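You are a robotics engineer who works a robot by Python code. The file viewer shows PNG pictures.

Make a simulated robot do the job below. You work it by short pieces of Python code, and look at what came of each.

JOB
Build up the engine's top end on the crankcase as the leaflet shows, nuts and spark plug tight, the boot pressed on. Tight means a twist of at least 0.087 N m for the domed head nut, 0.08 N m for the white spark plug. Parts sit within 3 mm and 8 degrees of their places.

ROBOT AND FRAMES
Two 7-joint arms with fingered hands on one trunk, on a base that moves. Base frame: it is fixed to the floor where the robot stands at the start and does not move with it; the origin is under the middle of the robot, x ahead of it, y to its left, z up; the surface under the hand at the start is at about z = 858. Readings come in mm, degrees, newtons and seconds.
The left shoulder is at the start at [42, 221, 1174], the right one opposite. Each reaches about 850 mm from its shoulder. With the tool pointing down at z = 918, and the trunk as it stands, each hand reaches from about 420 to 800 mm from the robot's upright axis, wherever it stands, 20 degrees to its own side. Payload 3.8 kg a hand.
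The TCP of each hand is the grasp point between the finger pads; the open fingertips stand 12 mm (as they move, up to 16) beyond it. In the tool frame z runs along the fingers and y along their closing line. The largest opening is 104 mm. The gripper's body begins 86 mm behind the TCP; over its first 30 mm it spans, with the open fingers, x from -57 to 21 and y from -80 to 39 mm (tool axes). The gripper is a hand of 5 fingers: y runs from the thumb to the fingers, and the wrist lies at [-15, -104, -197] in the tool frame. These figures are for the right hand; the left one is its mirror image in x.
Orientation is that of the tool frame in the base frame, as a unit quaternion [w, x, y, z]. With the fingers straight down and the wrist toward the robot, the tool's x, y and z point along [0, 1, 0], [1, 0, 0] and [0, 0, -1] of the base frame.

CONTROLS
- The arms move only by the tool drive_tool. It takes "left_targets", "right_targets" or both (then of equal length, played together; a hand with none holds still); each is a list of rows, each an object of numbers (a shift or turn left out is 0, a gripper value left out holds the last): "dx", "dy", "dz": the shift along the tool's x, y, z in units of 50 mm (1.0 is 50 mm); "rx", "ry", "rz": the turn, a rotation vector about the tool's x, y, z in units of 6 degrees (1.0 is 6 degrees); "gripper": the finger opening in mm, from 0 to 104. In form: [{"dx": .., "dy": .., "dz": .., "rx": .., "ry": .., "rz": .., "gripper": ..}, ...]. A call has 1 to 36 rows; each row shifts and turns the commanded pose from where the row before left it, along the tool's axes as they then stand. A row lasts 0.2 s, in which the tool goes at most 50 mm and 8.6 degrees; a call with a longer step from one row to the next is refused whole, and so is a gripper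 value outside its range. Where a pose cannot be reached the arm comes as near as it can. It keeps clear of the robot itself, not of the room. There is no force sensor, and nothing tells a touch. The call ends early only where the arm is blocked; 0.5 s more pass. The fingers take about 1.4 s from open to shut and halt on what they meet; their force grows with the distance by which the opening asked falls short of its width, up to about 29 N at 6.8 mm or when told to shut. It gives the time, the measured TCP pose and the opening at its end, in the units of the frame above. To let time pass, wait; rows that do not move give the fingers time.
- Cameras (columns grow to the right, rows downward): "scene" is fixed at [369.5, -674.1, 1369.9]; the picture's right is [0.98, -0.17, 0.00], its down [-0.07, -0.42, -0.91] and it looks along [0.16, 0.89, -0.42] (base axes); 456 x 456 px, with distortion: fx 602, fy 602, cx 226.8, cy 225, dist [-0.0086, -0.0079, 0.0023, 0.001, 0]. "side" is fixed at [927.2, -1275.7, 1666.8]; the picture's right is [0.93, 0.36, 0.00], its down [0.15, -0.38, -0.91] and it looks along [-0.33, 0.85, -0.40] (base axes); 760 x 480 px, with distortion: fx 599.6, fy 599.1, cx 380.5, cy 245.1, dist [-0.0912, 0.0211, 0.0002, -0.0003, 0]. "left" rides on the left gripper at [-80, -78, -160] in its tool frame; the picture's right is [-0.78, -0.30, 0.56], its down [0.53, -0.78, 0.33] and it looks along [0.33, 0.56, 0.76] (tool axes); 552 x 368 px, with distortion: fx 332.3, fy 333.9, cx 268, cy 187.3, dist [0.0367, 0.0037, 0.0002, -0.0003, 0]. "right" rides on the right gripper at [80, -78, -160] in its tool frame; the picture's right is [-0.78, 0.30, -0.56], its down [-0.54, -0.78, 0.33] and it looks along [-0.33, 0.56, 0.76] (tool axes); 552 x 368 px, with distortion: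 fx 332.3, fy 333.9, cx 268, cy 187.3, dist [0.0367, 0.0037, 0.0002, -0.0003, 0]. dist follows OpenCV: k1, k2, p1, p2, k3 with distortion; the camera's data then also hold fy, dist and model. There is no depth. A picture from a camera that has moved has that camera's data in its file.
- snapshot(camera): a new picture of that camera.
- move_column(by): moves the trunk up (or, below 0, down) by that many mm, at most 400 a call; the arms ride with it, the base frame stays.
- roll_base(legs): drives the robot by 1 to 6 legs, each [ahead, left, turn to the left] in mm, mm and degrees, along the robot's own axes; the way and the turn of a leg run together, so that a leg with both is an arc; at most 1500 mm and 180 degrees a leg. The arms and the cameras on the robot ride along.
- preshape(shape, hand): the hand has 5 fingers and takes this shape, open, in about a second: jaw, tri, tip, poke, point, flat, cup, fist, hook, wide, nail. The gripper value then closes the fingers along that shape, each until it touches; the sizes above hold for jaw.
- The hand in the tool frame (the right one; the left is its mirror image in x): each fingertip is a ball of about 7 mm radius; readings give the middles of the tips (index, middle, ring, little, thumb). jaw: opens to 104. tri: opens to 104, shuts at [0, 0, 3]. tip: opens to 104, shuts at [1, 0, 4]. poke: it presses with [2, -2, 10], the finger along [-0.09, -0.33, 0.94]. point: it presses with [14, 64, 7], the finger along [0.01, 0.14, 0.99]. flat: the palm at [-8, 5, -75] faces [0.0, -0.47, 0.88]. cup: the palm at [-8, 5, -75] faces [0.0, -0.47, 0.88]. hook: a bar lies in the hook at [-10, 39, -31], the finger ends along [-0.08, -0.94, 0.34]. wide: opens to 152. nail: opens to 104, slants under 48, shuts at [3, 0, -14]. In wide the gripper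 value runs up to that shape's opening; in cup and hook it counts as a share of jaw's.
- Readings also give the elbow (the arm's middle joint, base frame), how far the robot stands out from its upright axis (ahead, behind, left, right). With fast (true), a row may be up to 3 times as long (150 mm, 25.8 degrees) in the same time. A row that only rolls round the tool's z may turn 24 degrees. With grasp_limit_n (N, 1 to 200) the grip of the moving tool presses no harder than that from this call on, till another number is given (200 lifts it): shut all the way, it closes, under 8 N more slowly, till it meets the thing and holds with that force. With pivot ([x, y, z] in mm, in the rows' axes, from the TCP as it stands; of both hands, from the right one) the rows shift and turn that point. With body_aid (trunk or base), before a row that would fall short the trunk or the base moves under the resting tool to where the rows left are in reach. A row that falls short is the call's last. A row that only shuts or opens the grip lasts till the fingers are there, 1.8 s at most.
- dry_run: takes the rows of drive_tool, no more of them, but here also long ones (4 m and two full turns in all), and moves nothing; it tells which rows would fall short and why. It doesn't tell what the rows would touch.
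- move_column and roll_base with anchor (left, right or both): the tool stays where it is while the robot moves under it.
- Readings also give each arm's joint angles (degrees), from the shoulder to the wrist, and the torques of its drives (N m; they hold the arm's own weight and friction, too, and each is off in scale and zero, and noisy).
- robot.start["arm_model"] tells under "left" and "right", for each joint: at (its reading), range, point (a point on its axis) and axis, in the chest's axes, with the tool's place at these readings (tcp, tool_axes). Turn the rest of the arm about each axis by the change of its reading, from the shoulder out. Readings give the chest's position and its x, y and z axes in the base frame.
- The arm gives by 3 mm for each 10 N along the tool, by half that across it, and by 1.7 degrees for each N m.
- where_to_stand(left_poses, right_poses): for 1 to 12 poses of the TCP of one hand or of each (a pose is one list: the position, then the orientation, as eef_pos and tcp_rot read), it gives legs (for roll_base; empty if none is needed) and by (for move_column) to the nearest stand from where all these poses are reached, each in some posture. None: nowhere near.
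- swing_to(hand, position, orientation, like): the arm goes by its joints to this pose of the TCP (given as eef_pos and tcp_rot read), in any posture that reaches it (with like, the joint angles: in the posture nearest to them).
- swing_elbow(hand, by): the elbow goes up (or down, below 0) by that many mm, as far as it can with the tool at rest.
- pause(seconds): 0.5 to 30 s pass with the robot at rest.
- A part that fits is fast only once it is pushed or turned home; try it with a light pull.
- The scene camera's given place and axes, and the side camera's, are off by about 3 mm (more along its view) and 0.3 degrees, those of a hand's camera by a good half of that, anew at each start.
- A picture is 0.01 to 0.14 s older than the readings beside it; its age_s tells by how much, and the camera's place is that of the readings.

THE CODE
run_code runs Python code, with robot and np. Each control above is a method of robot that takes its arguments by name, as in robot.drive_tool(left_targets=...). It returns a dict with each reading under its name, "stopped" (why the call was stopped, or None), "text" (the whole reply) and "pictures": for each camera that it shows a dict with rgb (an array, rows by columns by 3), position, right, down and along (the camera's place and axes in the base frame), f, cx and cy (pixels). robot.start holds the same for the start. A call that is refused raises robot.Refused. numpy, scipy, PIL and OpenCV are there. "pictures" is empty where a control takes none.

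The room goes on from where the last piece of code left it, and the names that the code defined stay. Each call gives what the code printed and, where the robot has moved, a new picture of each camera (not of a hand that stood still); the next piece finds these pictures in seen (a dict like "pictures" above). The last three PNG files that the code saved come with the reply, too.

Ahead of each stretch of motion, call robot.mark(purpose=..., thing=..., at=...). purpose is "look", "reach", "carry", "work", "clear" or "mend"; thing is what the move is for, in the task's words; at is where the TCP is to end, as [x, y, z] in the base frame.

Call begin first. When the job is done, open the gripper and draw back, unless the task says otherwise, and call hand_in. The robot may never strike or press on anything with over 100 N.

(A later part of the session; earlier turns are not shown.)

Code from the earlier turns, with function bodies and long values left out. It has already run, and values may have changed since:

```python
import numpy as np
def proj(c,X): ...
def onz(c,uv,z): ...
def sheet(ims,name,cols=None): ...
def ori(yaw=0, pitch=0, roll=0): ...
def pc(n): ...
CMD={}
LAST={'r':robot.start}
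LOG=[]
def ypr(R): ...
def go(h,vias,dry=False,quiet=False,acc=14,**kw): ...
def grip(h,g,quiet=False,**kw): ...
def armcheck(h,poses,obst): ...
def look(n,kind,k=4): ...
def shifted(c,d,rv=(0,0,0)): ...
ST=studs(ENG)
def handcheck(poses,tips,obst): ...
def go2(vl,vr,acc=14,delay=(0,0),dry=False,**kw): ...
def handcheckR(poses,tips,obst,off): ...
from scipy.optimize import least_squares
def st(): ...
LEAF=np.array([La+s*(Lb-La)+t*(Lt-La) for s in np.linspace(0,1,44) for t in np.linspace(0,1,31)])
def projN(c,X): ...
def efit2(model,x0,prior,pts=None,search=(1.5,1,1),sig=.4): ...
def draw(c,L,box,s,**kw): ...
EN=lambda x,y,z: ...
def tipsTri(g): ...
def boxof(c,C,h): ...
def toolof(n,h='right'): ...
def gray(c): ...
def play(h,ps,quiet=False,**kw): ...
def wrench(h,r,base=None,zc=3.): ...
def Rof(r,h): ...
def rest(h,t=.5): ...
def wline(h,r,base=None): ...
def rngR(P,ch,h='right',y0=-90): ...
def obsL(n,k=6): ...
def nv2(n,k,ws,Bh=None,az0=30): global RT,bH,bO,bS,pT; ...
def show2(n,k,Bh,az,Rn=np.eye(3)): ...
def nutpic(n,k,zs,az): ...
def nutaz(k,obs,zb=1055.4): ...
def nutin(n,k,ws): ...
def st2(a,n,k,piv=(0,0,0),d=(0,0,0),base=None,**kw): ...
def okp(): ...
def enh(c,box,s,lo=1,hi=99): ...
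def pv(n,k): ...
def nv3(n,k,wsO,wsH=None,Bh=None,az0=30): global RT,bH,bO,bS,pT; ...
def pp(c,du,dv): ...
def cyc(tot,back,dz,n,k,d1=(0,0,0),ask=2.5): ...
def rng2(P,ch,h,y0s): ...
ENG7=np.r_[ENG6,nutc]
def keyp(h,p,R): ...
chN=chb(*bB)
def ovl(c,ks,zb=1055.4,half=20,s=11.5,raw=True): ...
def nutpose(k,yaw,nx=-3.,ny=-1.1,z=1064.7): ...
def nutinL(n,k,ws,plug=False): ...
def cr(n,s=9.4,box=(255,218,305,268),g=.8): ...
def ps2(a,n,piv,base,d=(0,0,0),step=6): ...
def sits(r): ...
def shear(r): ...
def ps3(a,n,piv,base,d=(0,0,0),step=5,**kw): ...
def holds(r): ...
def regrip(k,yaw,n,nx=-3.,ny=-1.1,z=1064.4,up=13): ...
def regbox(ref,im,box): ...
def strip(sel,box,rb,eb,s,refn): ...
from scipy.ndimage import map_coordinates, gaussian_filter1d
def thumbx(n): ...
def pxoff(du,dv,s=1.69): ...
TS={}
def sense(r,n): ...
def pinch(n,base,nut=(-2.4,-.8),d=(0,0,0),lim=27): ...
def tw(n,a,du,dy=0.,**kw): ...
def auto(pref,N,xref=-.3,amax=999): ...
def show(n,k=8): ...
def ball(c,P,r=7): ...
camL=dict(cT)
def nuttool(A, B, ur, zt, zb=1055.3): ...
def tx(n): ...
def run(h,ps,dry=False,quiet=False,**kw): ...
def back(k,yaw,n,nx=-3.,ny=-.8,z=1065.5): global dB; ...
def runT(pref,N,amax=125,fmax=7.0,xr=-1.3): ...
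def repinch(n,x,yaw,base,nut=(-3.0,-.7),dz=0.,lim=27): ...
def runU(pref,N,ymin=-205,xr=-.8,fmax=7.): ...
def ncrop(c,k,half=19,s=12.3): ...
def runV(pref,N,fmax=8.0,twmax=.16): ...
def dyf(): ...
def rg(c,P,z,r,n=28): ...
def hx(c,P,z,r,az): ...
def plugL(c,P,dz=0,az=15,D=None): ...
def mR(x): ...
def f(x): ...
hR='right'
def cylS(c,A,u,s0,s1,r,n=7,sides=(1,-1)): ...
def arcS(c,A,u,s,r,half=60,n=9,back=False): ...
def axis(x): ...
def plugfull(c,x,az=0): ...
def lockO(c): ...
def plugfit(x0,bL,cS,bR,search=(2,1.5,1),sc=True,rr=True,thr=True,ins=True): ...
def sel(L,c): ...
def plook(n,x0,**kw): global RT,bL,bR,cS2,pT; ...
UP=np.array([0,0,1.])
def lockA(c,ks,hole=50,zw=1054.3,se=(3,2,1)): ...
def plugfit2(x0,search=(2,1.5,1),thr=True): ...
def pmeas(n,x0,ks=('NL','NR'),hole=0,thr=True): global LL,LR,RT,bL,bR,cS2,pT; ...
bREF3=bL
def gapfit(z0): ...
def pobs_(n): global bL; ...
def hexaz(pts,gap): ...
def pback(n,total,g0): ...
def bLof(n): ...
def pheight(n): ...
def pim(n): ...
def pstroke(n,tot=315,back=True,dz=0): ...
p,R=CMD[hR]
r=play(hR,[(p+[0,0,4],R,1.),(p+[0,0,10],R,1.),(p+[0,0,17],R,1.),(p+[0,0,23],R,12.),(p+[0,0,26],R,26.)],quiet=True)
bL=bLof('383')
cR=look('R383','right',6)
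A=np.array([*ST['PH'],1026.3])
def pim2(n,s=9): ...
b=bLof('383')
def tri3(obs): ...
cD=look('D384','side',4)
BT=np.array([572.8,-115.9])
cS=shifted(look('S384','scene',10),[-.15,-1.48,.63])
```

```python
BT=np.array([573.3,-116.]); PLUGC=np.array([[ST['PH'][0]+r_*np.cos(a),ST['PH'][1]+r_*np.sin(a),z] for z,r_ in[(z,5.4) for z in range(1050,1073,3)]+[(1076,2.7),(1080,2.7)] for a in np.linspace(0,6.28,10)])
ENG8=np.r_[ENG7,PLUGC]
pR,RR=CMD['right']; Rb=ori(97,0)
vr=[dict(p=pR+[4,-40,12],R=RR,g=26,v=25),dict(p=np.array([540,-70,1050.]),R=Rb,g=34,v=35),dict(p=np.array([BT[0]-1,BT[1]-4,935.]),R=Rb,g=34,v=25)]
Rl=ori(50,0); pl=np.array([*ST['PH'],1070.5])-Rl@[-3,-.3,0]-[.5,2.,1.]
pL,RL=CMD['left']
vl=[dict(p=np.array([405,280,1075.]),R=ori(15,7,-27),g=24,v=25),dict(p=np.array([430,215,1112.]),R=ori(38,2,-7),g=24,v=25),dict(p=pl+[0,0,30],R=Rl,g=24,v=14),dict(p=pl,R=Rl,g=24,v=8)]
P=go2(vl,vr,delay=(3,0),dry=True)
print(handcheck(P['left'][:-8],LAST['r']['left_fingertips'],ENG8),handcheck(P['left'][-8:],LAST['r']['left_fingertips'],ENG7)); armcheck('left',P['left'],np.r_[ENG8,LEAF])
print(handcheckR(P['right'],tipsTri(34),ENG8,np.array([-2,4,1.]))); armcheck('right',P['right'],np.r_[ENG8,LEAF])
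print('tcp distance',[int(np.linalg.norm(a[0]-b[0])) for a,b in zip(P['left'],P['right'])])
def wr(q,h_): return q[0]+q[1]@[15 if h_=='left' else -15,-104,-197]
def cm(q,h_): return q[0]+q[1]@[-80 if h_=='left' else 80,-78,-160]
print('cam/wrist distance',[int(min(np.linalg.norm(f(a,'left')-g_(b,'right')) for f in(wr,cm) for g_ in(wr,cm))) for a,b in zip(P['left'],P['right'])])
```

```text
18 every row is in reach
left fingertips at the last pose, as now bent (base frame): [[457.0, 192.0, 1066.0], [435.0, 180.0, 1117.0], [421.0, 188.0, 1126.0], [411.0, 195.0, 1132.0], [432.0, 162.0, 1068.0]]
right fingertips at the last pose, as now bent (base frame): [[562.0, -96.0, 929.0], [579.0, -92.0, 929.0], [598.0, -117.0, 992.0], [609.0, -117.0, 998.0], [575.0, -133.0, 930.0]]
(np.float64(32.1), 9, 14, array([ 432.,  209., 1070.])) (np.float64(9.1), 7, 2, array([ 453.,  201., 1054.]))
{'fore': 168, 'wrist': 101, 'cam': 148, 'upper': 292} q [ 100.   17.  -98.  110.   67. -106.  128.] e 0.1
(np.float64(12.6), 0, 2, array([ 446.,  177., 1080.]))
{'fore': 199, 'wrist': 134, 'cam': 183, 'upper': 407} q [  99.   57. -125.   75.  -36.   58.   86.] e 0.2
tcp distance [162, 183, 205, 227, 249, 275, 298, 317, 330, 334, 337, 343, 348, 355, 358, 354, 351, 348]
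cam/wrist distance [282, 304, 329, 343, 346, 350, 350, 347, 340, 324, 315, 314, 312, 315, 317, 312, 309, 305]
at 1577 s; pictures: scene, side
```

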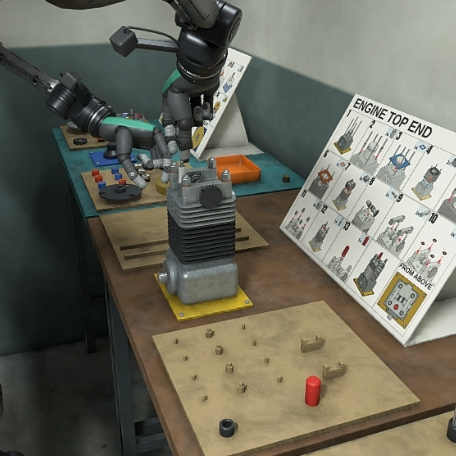

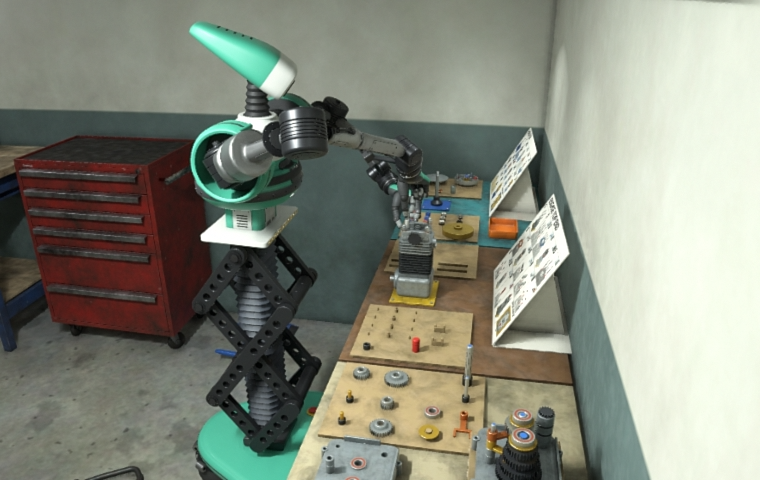

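```python
vr=[dict(p=pR+[1,-8,13],R=RR,g=26,v=12),dict(p=pR+[20,-90,12],R=Rb,g=30,v=30),dict(p=np.array([545,-75,1040.]),R=Rb,g=34,v=35),dict(p=np.array([BT[0]-1,BT[1]-4,935.]),R=Rb,g=34,v=25)]
robot.mark(purpose='reach',thing='white spark plug: tighten',at=[float(v) for v in pl])
r=go2(vl,vr,delay=(5,0)); h='left'; r=rest(h); dB=wline(h,r); cL=look('L385','left',8)
bA,LA=lockA(cL,['NR'],hole=0,zw=1053.9)
pT,RT=toolof('L385','left'); print(pT.round(1),(pT-CMD[h][0]).round(1),'plug in tool by pose',(RT.T@(np.array([*ST['PH'],1067.])-pT)).round(1))
sheet([draw(cL,[],(245,205,335,290),9.5,gamma=.8),draw(cL,plugfull(cL,[*ST['PH'],1027.2,0,0])[2:],(245,205,335,290),9.5,gamma=.8)],'n385.png',2)
```

```text
left t 1581.7 cmd [ 444.66  174.75 1069.5 ] read-cmd [-0.86  3.75  0.3 ] rot [-0.14  0.29  0.12] ypr [50.12  0.29  0.14] w 26.2 stop None
   q [105.9, 16.9, -103.4, 110.2, 71.7, -101.0, 130.2] tq [13.02, 1.62, 5.59, -0.37, -0.53, -0.42, 0.0] chest [19.0, 83.1, 1275.2]
   tips [[0.0, 19.1, 4.4], [9.3, -4.1, -48.1], [25.6, -7.2, -55.1], [37.6, -8.5, -61.9], [-0.1, -19.5, 3.9]]
right t 1581.7 cmd [ 572.3 -120.   935. ] read-cmd [ 0.8  8.1 -3.1] rot [ 0.36 -0.21  0.45] ypr [97.45 -0.33 -0.25] w 32.1 stop None
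   q [96.6, 56.7, -122.9, 74.9, -36.1, 57.7, 86.2] tq [11.95, -2.5, 4.98, -2.43, 0.69, 0.07, -0.11] chest [19.0, 83.1, 1275.2]
   tips [[7.6, 23.7, 3.7], [-8.6, 23.8, 4.2], [-25.3, -7.6, -55.7], [-36.1, -8.1, -62.6], [-1.2, -24.8, 3.0]]
1582.2 yaw 50 w 26.2 F [ 0.3  0.1 -0.5] Mxy [ 0.01 -0.  ] twist 0.016 [0.0, 19.1, 4.4] [9.3, -4.1, -48.1] [-0.1, -19.5, 3.9] z 1070.0
fit [ 0.65 -0.36 -0.02 -0.   -0.01 -0.  ] sd [0.51 0.65 1.17 0.12 0.12 0.12]
 line res [0.03]
[ 443.5  177.7 1069.9] [-1.2  3.   0.4] plug in tool by pose [-4.9 -0.   2.8]
at 1582 s; pictures: scene, right, left, side, n385.png
```

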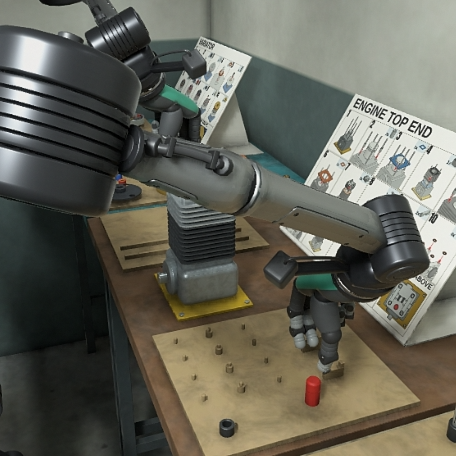

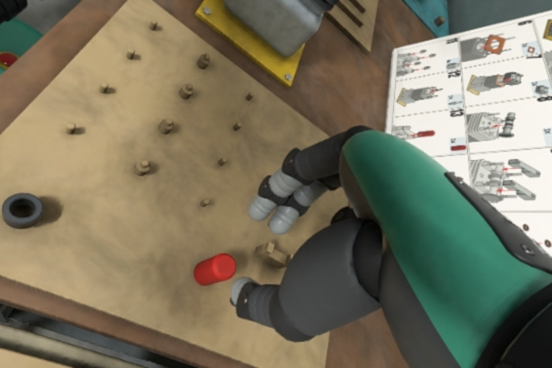

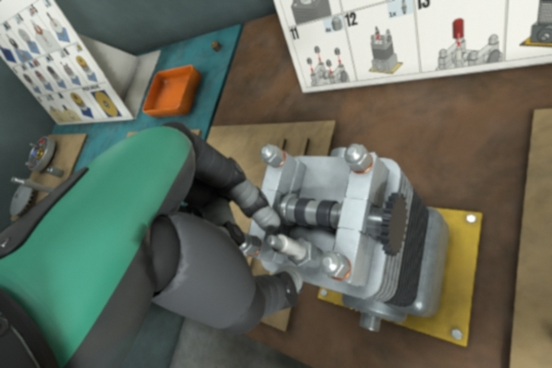

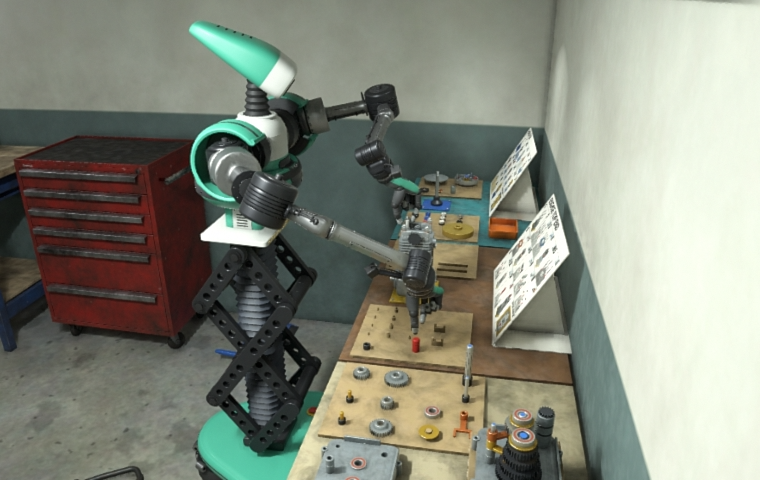

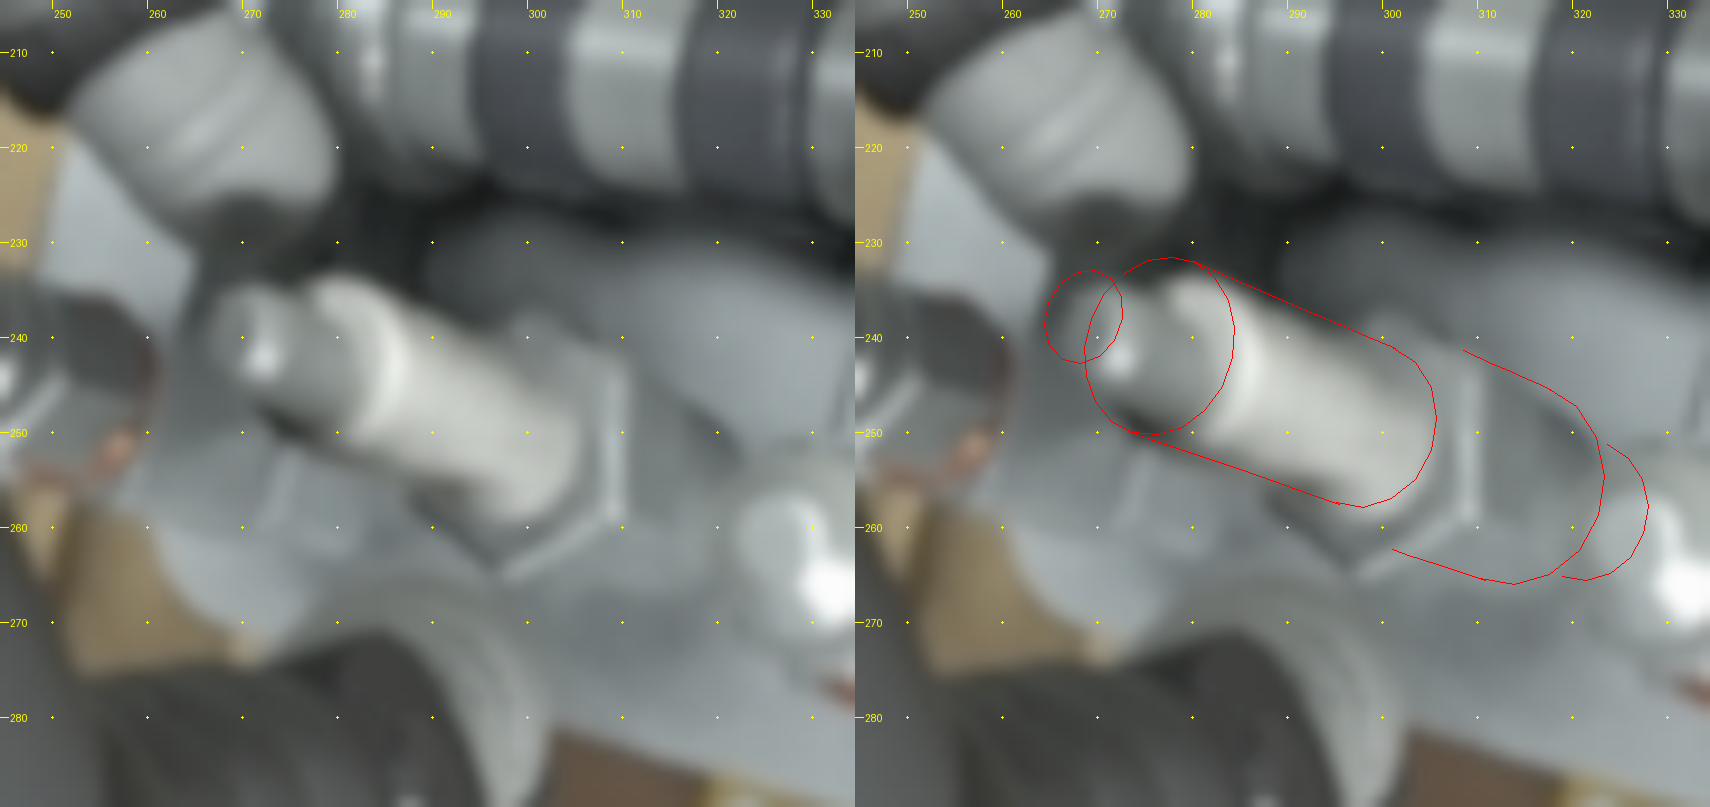

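```python
PT=dict(x=np.array([-4.4,-.7]),zb=21.2)
def ptool(n,show_=False):
    c=dict(camL); c['rgb']=pc(n)['rgb']; U=np.array([0,0,-1.])
    def m(x):
        A=np.array([x[0],x[1],PT['zb']]); return [arcS(c,A,U,0,5.35,70),arcS(c,A,U,31.2,2.7,75,back=True)]+cylS(c,A,U,2,12,5.35,sides=(1,-1))
    import io,contextlib
    with contextlib.redirect_stdout(io.StringIO()): x=efit2(m,PT['x'],[3,3],search=(2.5,1.5,1))
    # hexagon angle: best edge response of its top outline
    G=gray(c); best=[]
    for az in np.arange(0,60,1.):
        a=np.radians(az+60*np.arange(7)); sc=0;cnt=0
        for i in range(6):
            f=np.linspace(.15,.85,8)[:,None]; nrm=np.array([np.cos((a[i]+a[i+1])/2),np.sin((a[i]+a[i+1])/2),0])
            if nrm@[-.7,-.7,0]<.2: continue
            E=lambda r_:np.array([x[0],x[1],PT['zb']])+r_*((1-f)*[np.cos(a[i]),np.sin(a[i]),0]+f*[np.cos(a[i+1]),np.sin(a[i+1]),0])
            v=lambda r_:map_coordinates(G,projN(c,E(r_))[:,::-1].T,order=1)
            sc+=np.clip(v(8.8)-(v(7.4)+v(10.3))/2,-5,25).sum(); cnt+=8
        best.append(sc/np.sqrt(cnt))
    az=float(np.argmax(best)); PT['x']=x; PT['az']=az
    if show_: 
        a=np.radians(az+60*np.arange(7)); H=(c,np.c_[x[0]+8.9*np.cos(a),x[1]+8.9*np.sin(a),np.full(7,PT['zb'])])
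        return draw(c,[(l[0],l[1]) for l in m(x)]+[H],(255,218,320,278),7.2,gamma=.8)
    return x,az
im=ptool('L385',True); print(PT); sheet([im],'n385b.png',1)
```

```text
{'x': array([-4.28, -0.83]), 'zb': 21.2, 'az': 56.0}
at 1582 s; pictures: n385b.png
```

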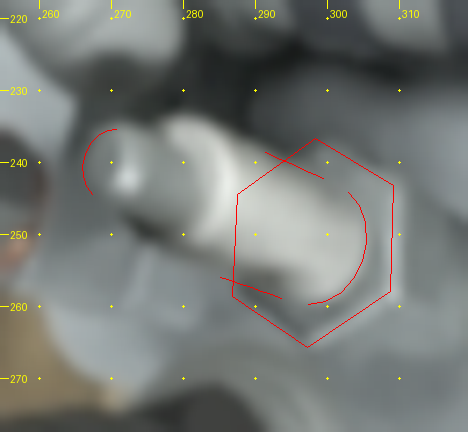

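```python
robot.mark(purpose='work',thing='white spark plug: tighten',at=[float(v) for v in CMD[h][0]])
PT['abs']=None
def psense(r,n):
    look(n,h,4); x,sd,d=wrench(h,r,TS['base']); F=Rof(r,h).T@x[:3]; t=r[h+'_fingertips']; xt=tx(n); pxy,az=ptool(n); y=ypr(CMD[h][1])[0]; y=y-360 if y>135 else y
    ab=az-y
    if PT['abs'] is not None: ab=PT['abs']+((ab-PT['abs']+22)%60-22)
    PT['abs']=ab; TS.update(F=F,xt=xt,t=t,tw=-x[5],w=r[h+'_gripper_width']); TS['ims'].append(n)
    print('%s t%.1f yaw %d u %.1f | plug %s turned %d | xt %.1f F %s tw %.3f w %.1f i %s th %s'%(n,r['time_s'],round(y),TS['u'],pxy.round(1),ab,xt,F.round(1),-x[5],TS['w'],t[0],t[4]))
    TS['ok']=holds(r) and abs(xt)<6; return TS['ok']
sense0=sense; sense=psense
def pshow(n,k=8): sheet([draw(enh(pc(q),(266,234,310,262),1,1,99),[],(255,218,320,278),7.2,gamma=.8) for q in TS['ims'][-k:]],'n%s.png'%n,4)
x=PT['x'].copy(); PT['abs']=56-50.; PT['x']=np.array([-2.7,-.7]); PT['zb']=20.0
ok=pinch('L386',None,nut=(-2.5,-.7),d=(x[0]+2.7,x[1]+.7,1.2),lim=27)
if ok and TS['t'][0][1]>7.5:
    ok=tw('L386a',9,1.2,dyf())
pshow('386')
```

```text
L386 t1584.1 yaw 50 u 0.0 | plug [-2.5 -0.8] turned 6 | xt 0.9 F [-1.9 -1.4 -0.9] tw -0.027 w 5.2 i [-1.0, 8.4, 3.9] th [1.6, -9.8, 2.0]
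L386a t1585.0 yaw 41 u 1.2 | plug [-2.6 -1.1] turned 11 | xt -1.1 F [-5.1 -1.  -0.4] tw 0.093 w 4.7 i [-1.0, 8.4, 3.9] th [-1.1, -9.7, 1.8]
at 1585 s; pictures: scene, left, side, n386.png
```

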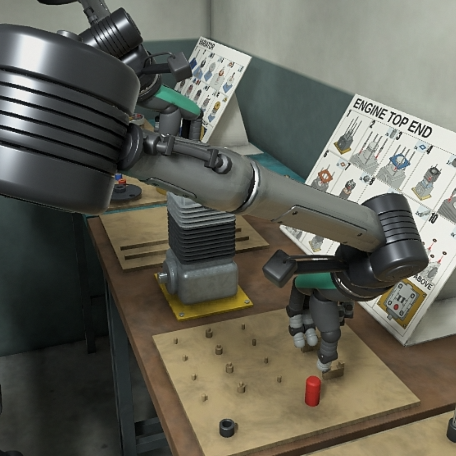

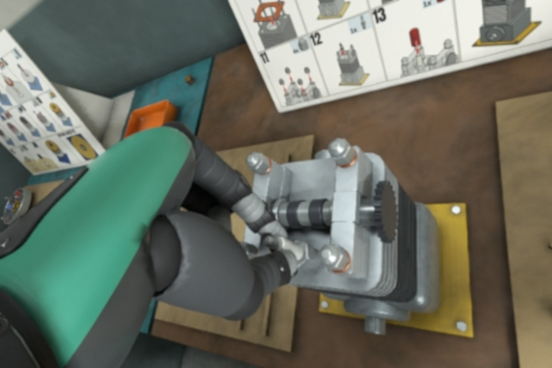

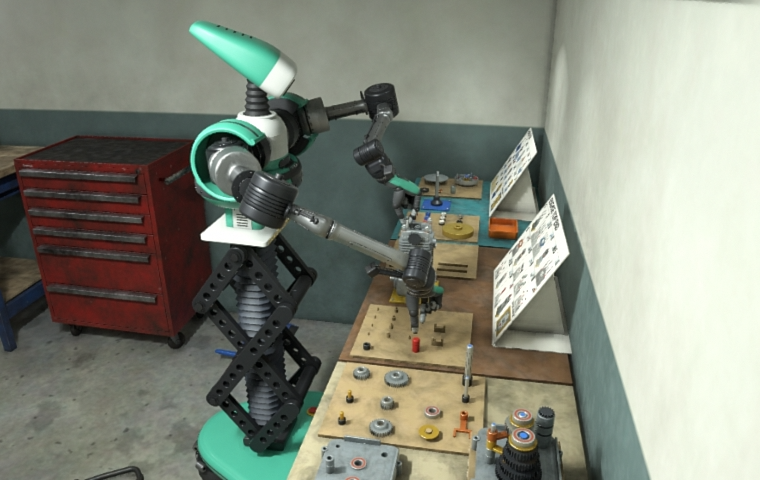

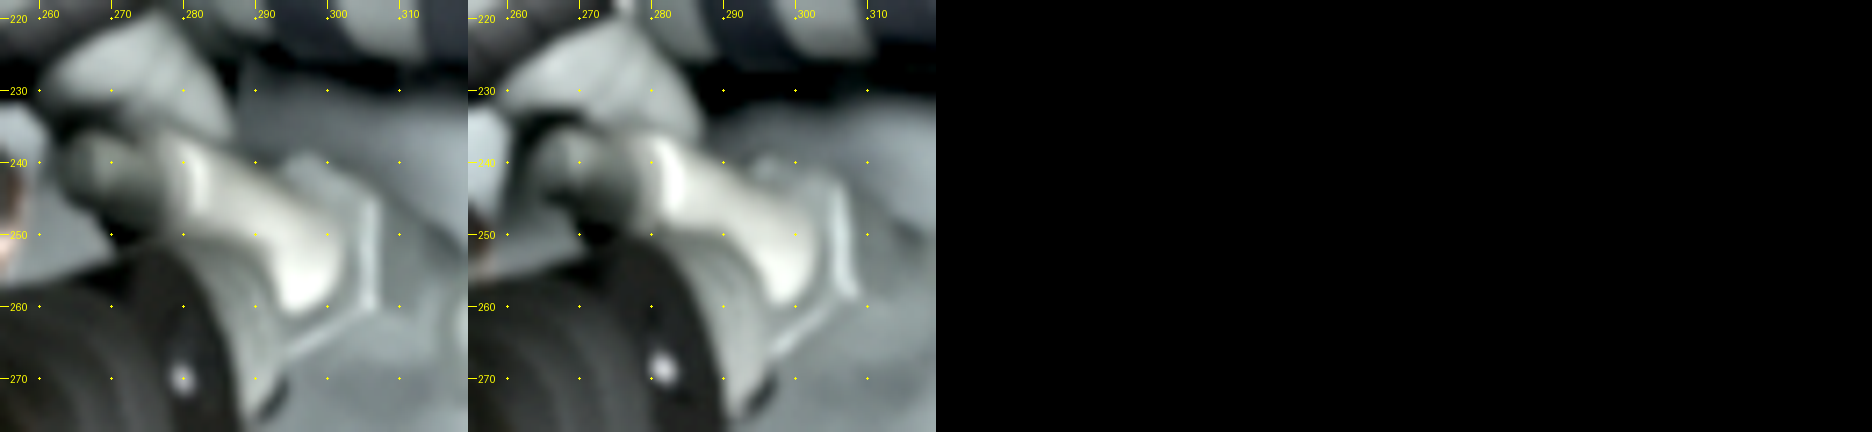

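```python
def runP(pref,N,fmax=11.,xr=-2.0):
    for j in range(N):
        y=ypr(CMD[h][1])[0]
        if not TS['ok'] or TS['xt']<-4.5 or TS['xt']>3.6 or TS['t'][0][1]<6.5 or PT['x'][0]>-.6 or y<-45 or abs(TS['F'][2])>6: print('stop'); break
        a=float(np.clip(6+3*(TS['xt']-xr),2,10)); du=float(np.clip(.45*(TS['F'][0]+fmax),-.5,1.5))
        tw('%s%s'%(pref,'abcdefghijklmnop'[j]),a,du,dyf())
runP('L387',4); pshow('387')
```

```text
L387a t1585.7 yaw 32 u 2.7 | plug [-3.3 -1.4] turned 11 | xt -2.3 F [-8.2  0.5  0.2] tw 0.155 w 3.3 i [-1.0, 8.4, 3.9] th [-2.5, -9.9, 1.5]
L387b t1586.6 yaw 27 u 3.9 | plug [-2.3 -1.2] turned 9 | xt -2.1 F [-7.  -0.5  1.1] tw 0.071 w 3.2 i [-1.0, 8.4, 3.9] th [-2.5, -9.9, 1.5]
L387c t1587.3 yaw 21 u 5.4 | plug [-1.4 -1.1] turned 13 | xt -1.2 F [-8.6  0.2  2. ] tw 0.179 w 3.2 i [-1.0, 8.4, 3.9] th [-1.4, -9.8, 2.5]
L387d t1588.2 yaw 13 u 6.5 | plug [-1.5 -1.9] turned 3 | xt 5.6 F [ 3.7  9.1 -4.5] tw 0.041 w 2.3 i [-5.7, -16.6, -6.8] th [4.5, -3.1, -0.8]
at 1588 s; pictures: scene, left, side, n387.png
```

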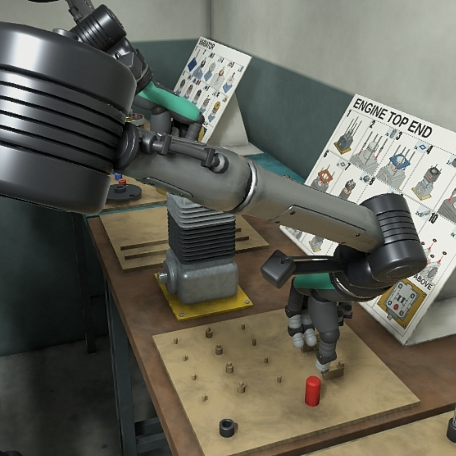

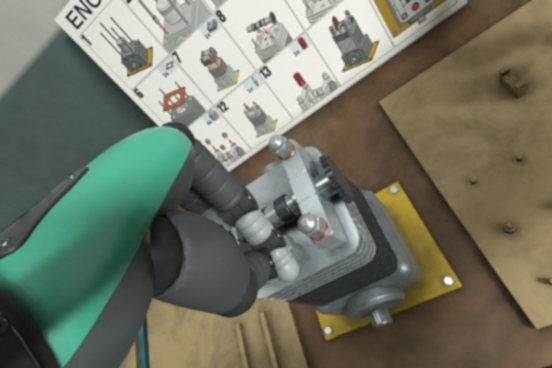

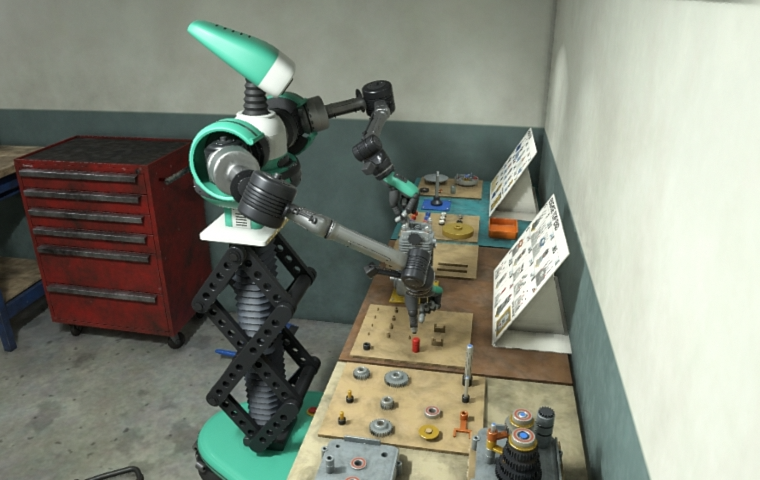

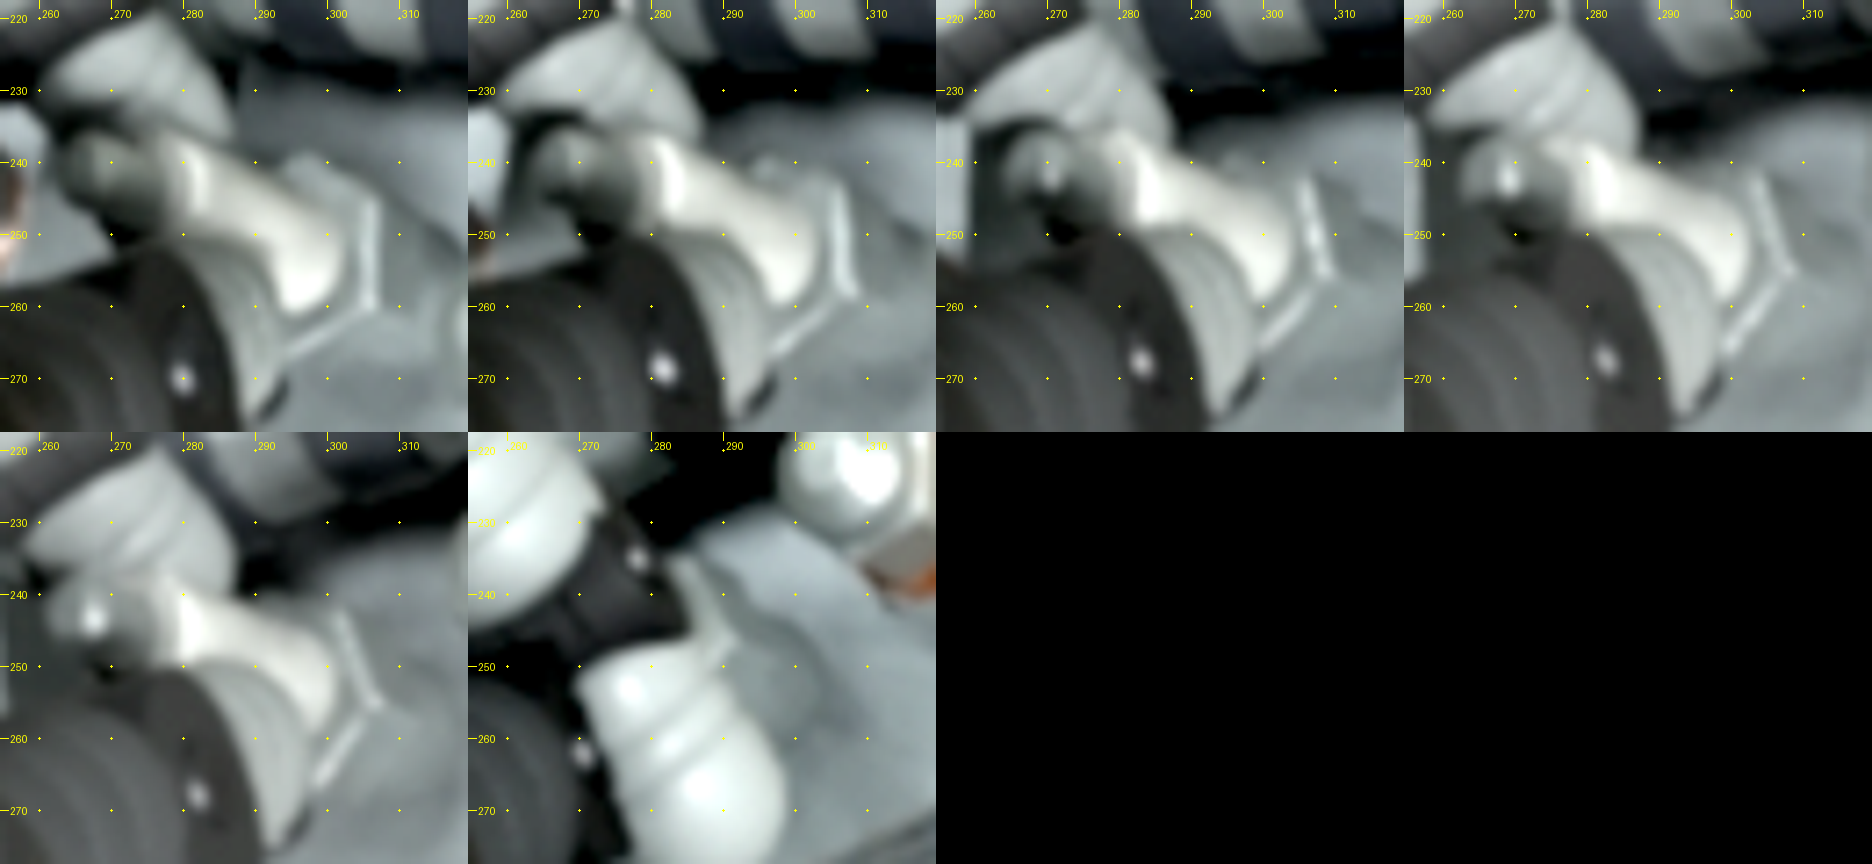

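```python
p,R=CMD[h]; p1=p+R@[4.0,0,0]
robot.mark(purpose='mend',thing='white spark plug: free the fingers and grip anew',at=[float(v) for v in p1+[0,0,21]])
r=play(h,[(p+[0,0,5],R,0),(p+[0,0,12],R,0),(p+[0,0,18],R,0),(p+[0,0,21],R,0)],quiet=True); wline(h,r)
r=grip(h,24,quiet=True); dU=wline(h,r); cL=look('L388','left',8)
for e in LOG[-9:-3]:
    if e[0]==h: wline(h,e[3],(dU+dB)/2)
pT,RT=toolof('L388','left'); v=RT.T@(np.array([*ST['PH'],1048.7])-pT); print(v.round(1)); PT['zb']=v[2]; PT['x']=v[:2]+[.5,-.7]
im=ptool('L388',True); print(PT,'turned',PT['az']-ypr(CMD[h][1])[0]); sheet([im,draw(cL,[],(265,225,335,285),7.2,gamma=.8)],'n388.png',2)
```

```text
1589.7 yaw 13 w 0.7 F [-0.  -0.2  0.1] Mxy [-0.  0.] twist -0.032 [-4.8, -15.4, -5.1] [7.7, -3.1, -57.9] [5.0, 2.5, -2.4] z 1090.0
1591.0 yaw 13 w 22.0 F [ 0.1 -0.2 -0.2] Mxy [ 0. -0.] twist -0.014 [0.2, 18.7, 4.7] [7.7, -3.2, -46.8] [-0.3, -20.1, 3.3] z 1089.8
1582.2 yaw 50 w 26.2 F [ 0.1  0.1 -0.2] Mxy [0. 0.] twist 0.015 [0.0, 19.1, 4.4] [9.3, -4.1, -48.1] [-0.1, -19.5, 3.9] z 1070.0
1584.1 yaw 50 w 5.2 F [-2.1 -1.4 -0.6] Mxy [-0. -0.] twist -0.028 [-1.0, 8.4, 3.9] [8.9, -3.7, -52.1] [1.6, -9.8, 2.0] z 1067.4
1585.0 yaw 41 w 4.7 F [-5.3 -1.  -0.1] Mxy [-0. -0.] twist 0.092 [-1.0, 8.4, 3.9] [7.9, -2.3, -58.5] [-1.1, -9.7, 1.8] z 1067.5
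1585.7 yaw 33 w 3.3 F [-8.5  0.5  0.6] Mxy [-0.   -0.01] twist 0.155 [-1.0, 8.4, 3.9] [8.2, -3.0, -58.5] [-2.5, -9.9, 1.5] z 1069.0
1586.6 yaw 28 w 3.2 F [-7.3 -0.4  1.4] Mxy [-0.   -0.01] twist 0.072 [-1.0, 8.4, 3.9] [8.2, -3.0, -58.5] [-2.5, -9.9, 1.5] z 1068.1
1587.3 yaw 22 w 3.2 F [-8.9  0.3  2.4] Mxy [ 0.   -0.01] twist 0.18 [-1.0, 8.4, 3.9] [8.2, -3.0, -58.5] [-1.4, -9.8, 2.5] z 1068.2
[ 4.6 -0.9 40.7]
{'x': array([ 4.18, -1.02]), 'zb': np.float64(40.71666644298214), 'az': 34.0, 'abs': np.float64(3.911999999978244)} turned 20.911999999978242
at 1591 s; pictures: scene, left, side, n388.png
```

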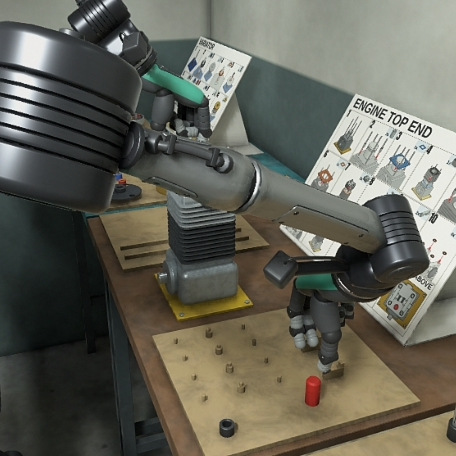

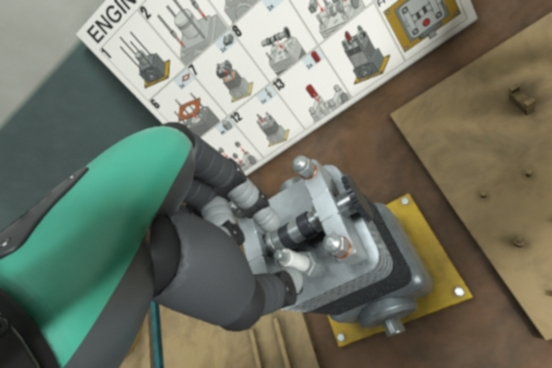

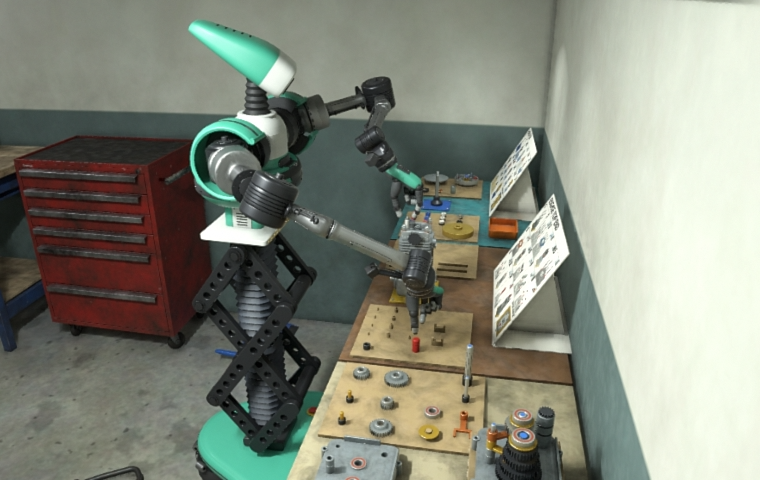

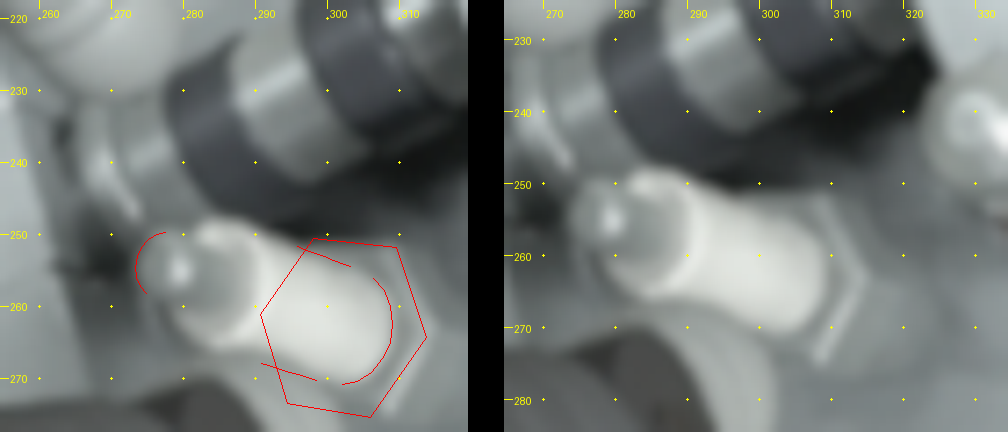

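```python
p,R=CMD[h]; C=p+R@[4.3,-.9,0]; e=[e for e in LOG if e[0]=='left' and abs(e[3]['time_s']-1584.1)<.06][0]; C0=e[1][0]+e[1][1]@[-2.7,-.7,0]; print(C.round(1),C0.round(1))
R2=ori(36,0); p2=(C+C0)/2-R2@[-3.7,-.7,0]; p2[2]=1067.8
robot.mark(purpose='work',thing='white spark plug: tighten',at=[float(v) for v in p2])
r=go(h,[dict(p=p2+[0,0,17],R=ori(30,0),g=24,v=8),dict(p=p2,R=R2,g=24,v=7)],quiet=True); dB=wline(h,r); cL=look('L389','left',8)
pT,RT=toolof('L389','left'); v=RT.T@(np.array([*ST['PH'],1048.7])-pT); print(v.round(1)); PT['zb']=19.6; PT['x']=np.array([-3.7,-.7])
im=ptool('L389',True); print(PT,'turned',PT['az']-ypr(CMD[h][1])[0]); sheet([im,draw(cL,[],(255,218,320,278),7.2,gamma=.8)],'n389.png',2)
```

```text
[ 446.4  171.6 1089.3] [ 447.4  171.4 1068.3]
1592.5 yaw 36 w 22.2 F [ 0.  -0.1  0.2] Mxy [-0.  0.] twist -0.044 [0.2, 18.7, 4.7] [7.7, -3.2, -46.8] [-0.3, -20.1, 3.3] z 1068.5
[-2.9 -1.1 19.5]
{'x': array([-3.56, -1.19]), 'zb': 19.6, 'az': 46.0, 'abs': np.float64(3.911999999978244)} turned 10.0
at 1593 s; pictures: scene, left, side, n389.png
```

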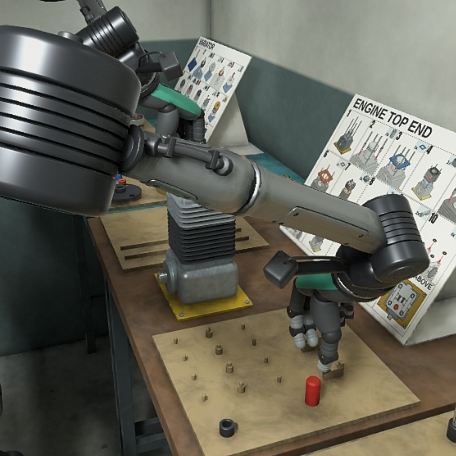

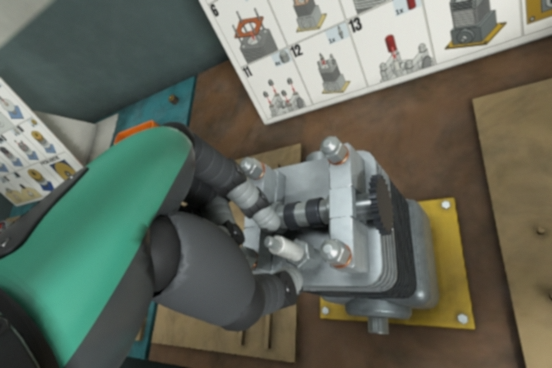

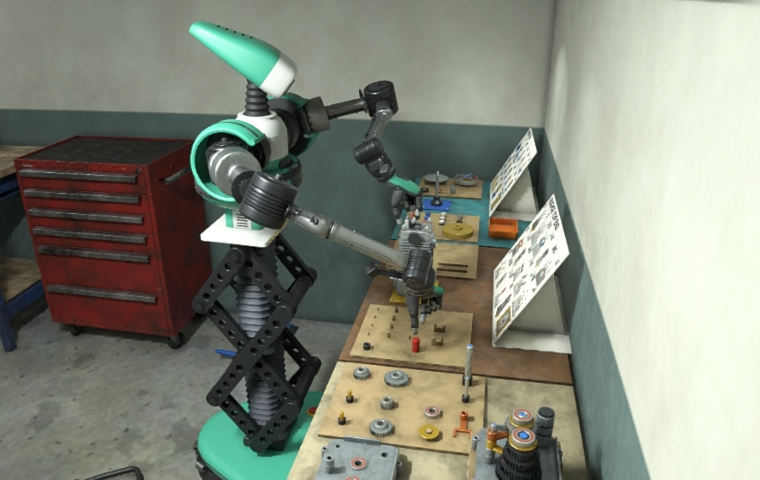

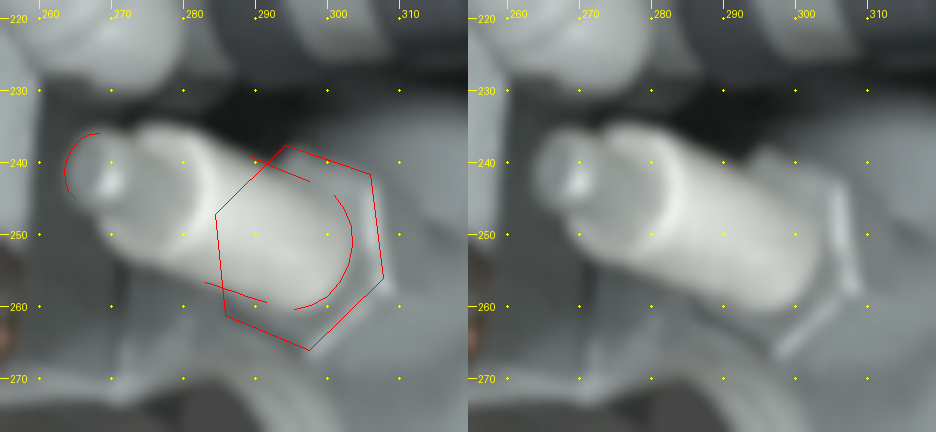

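```python
PT['abs']=13.; PT['x']=np.array([-3.8,-.7])
ok=pinch('L390',None,nut=(-3.8,-.7),d=(.6,-.4,0),lim=27)
if ok and TS['t'][0][1]>7 and TS['xt']<3.6:
    ok=tw('L390a',12,3.5,dyf())
    if ok and PT['x'][0]<-3.0 and TS['xt']>-4.5: ok=tw('L390b',8,float(np.clip(.58*(TS['F'][0]+14),0,4.5)),dyf())
pshow('390')
```

```text
L390 t1594.2 yaw 36 u 0.0 | plug [-2.7 -0.8] turned 26 | xt 5.7 F [-5.6 -5.2  0.5] tw 0.012 w 2.9 i [-2.1, 4.3, 1.6] th [5.3, 2.9, -2.2]
at 1594 s; pictures: scene, left, side, n390.png
```

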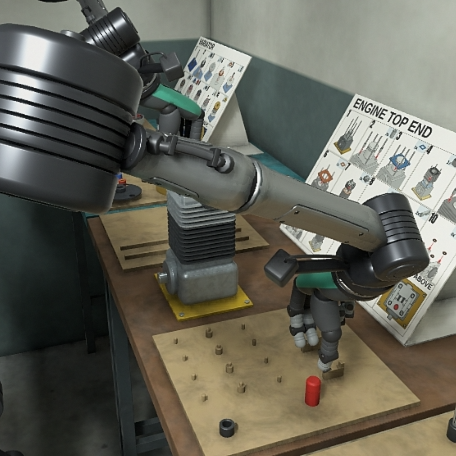

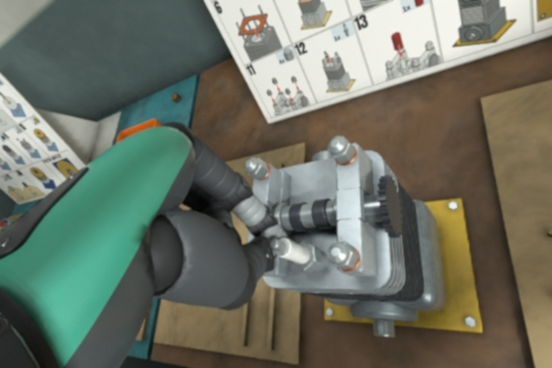

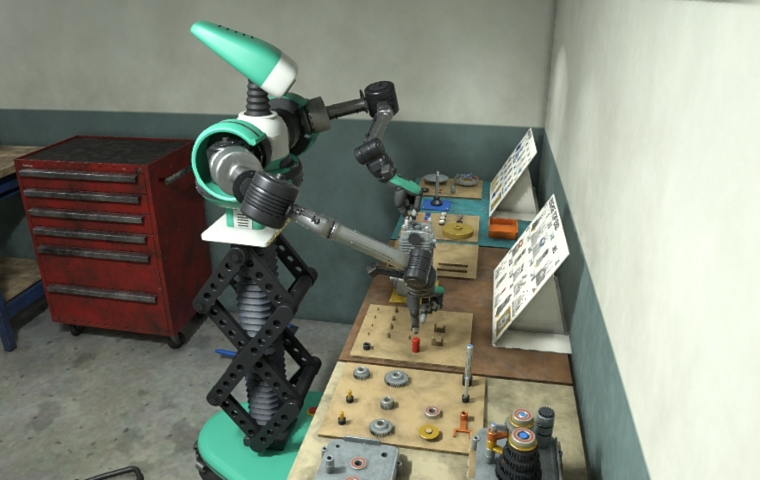

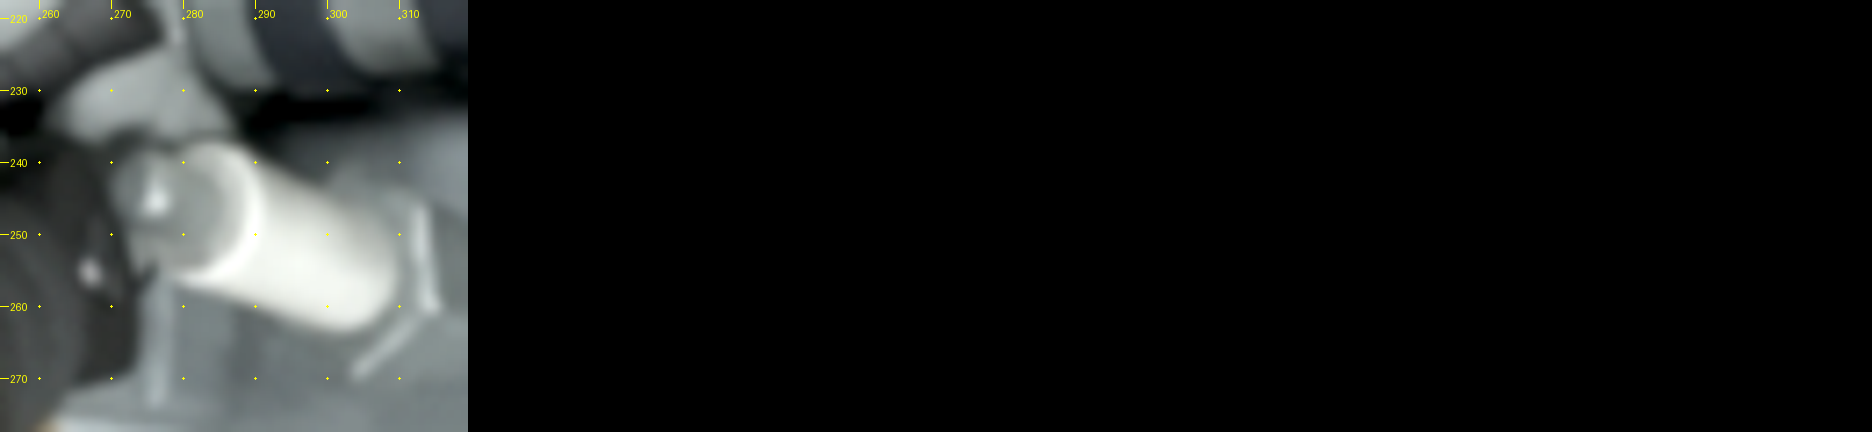

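```python
p,R=CMD[h]
robot.mark(purpose='mend',thing='white spark plug: free the fingers and grip anew',at=[float(v) for v in p+[0,0,21]])
r=play(h,[(p+[0,0,5],R,0),(p+[0,0,12],R,0),(p+[0,0,18],R,0),(p+[0,0,21],R,19)],quiet=True)
r=grip(h,19,quiet=True); dU=wline(h,r); cL=look('L391','left',8)
def camcirc(c,y,r_,n=40):
    t=np.linspace(0,2*np.pi,n); return (c,np.array([EN(r_*np.cos(a),y,1038+r_*np.sin(a)) for a in t]))
def camline(c,r_,y0=-24,y1=24):
    A=np.array(EN(0,y0,1038.)); B=np.array(EN(0,y1,1038.)); u=(B-A)/np.linalg.norm(B-A); return cylS(c,A,u,0,y1-y0,r_)
ims=[]
for n,ks in(('L391',['NR','FR']),('L358',['NR','FR','FL']),('L352',['NR','NL','FR']),('L341',['NL','FL','FR'])):
    c=pc(n); b,LA=lockA(c,ks,hole=0,zw=1053.9); M=np.array(EN(-5,0,1038.))
    ims.append(draw(b,LA+camline(b,8.)+[camcirc(b,y,8.) for y in(0,)],tuple(boxof(b,M,48)),8.5,gamma=.8))
sheet(ims,'n391.png',2)
```

```text
1596.1 yaw 36 w 18.0 F [ 0.3 -0.  -0.3] Mxy [ 0. -0.] twist -0.01 [-0.1, 15.7, 4.1] [7.8, -2.8, -46.9] [-0.7, -16.6, 3.5] z 1089.7
fit [ 0.74 -1.24  0.41 -0.01 -0.02  0.01] sd [0.52 0.56 0.9  0.12 0.12 0.11]
 line res [0.1, -0.09]
fit [ 0.47  0.67  1.33 -0.02 -0.01  0.14] sd [0.5  0.44 0.66 0.12 0.12 0.17]
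 line res [0.05, -0.23, 0.24]
fit [-0.06 -0.19  0.88 -0.   -0.07  0.  ] sd [0.45 0.43 0.64 0.12 0.14 0.11]
 line res [0.24, 0.04, -0.38]
fit [ 0.12  0.02 -0.79  0.02  0.    0.43] sd [0.37 0.43 0.58 0.12 0.12 0.16]
 line res [-0.02, -0.05, 0.24]
at 1596 s; pictures: scene, left, side, n391.png
```

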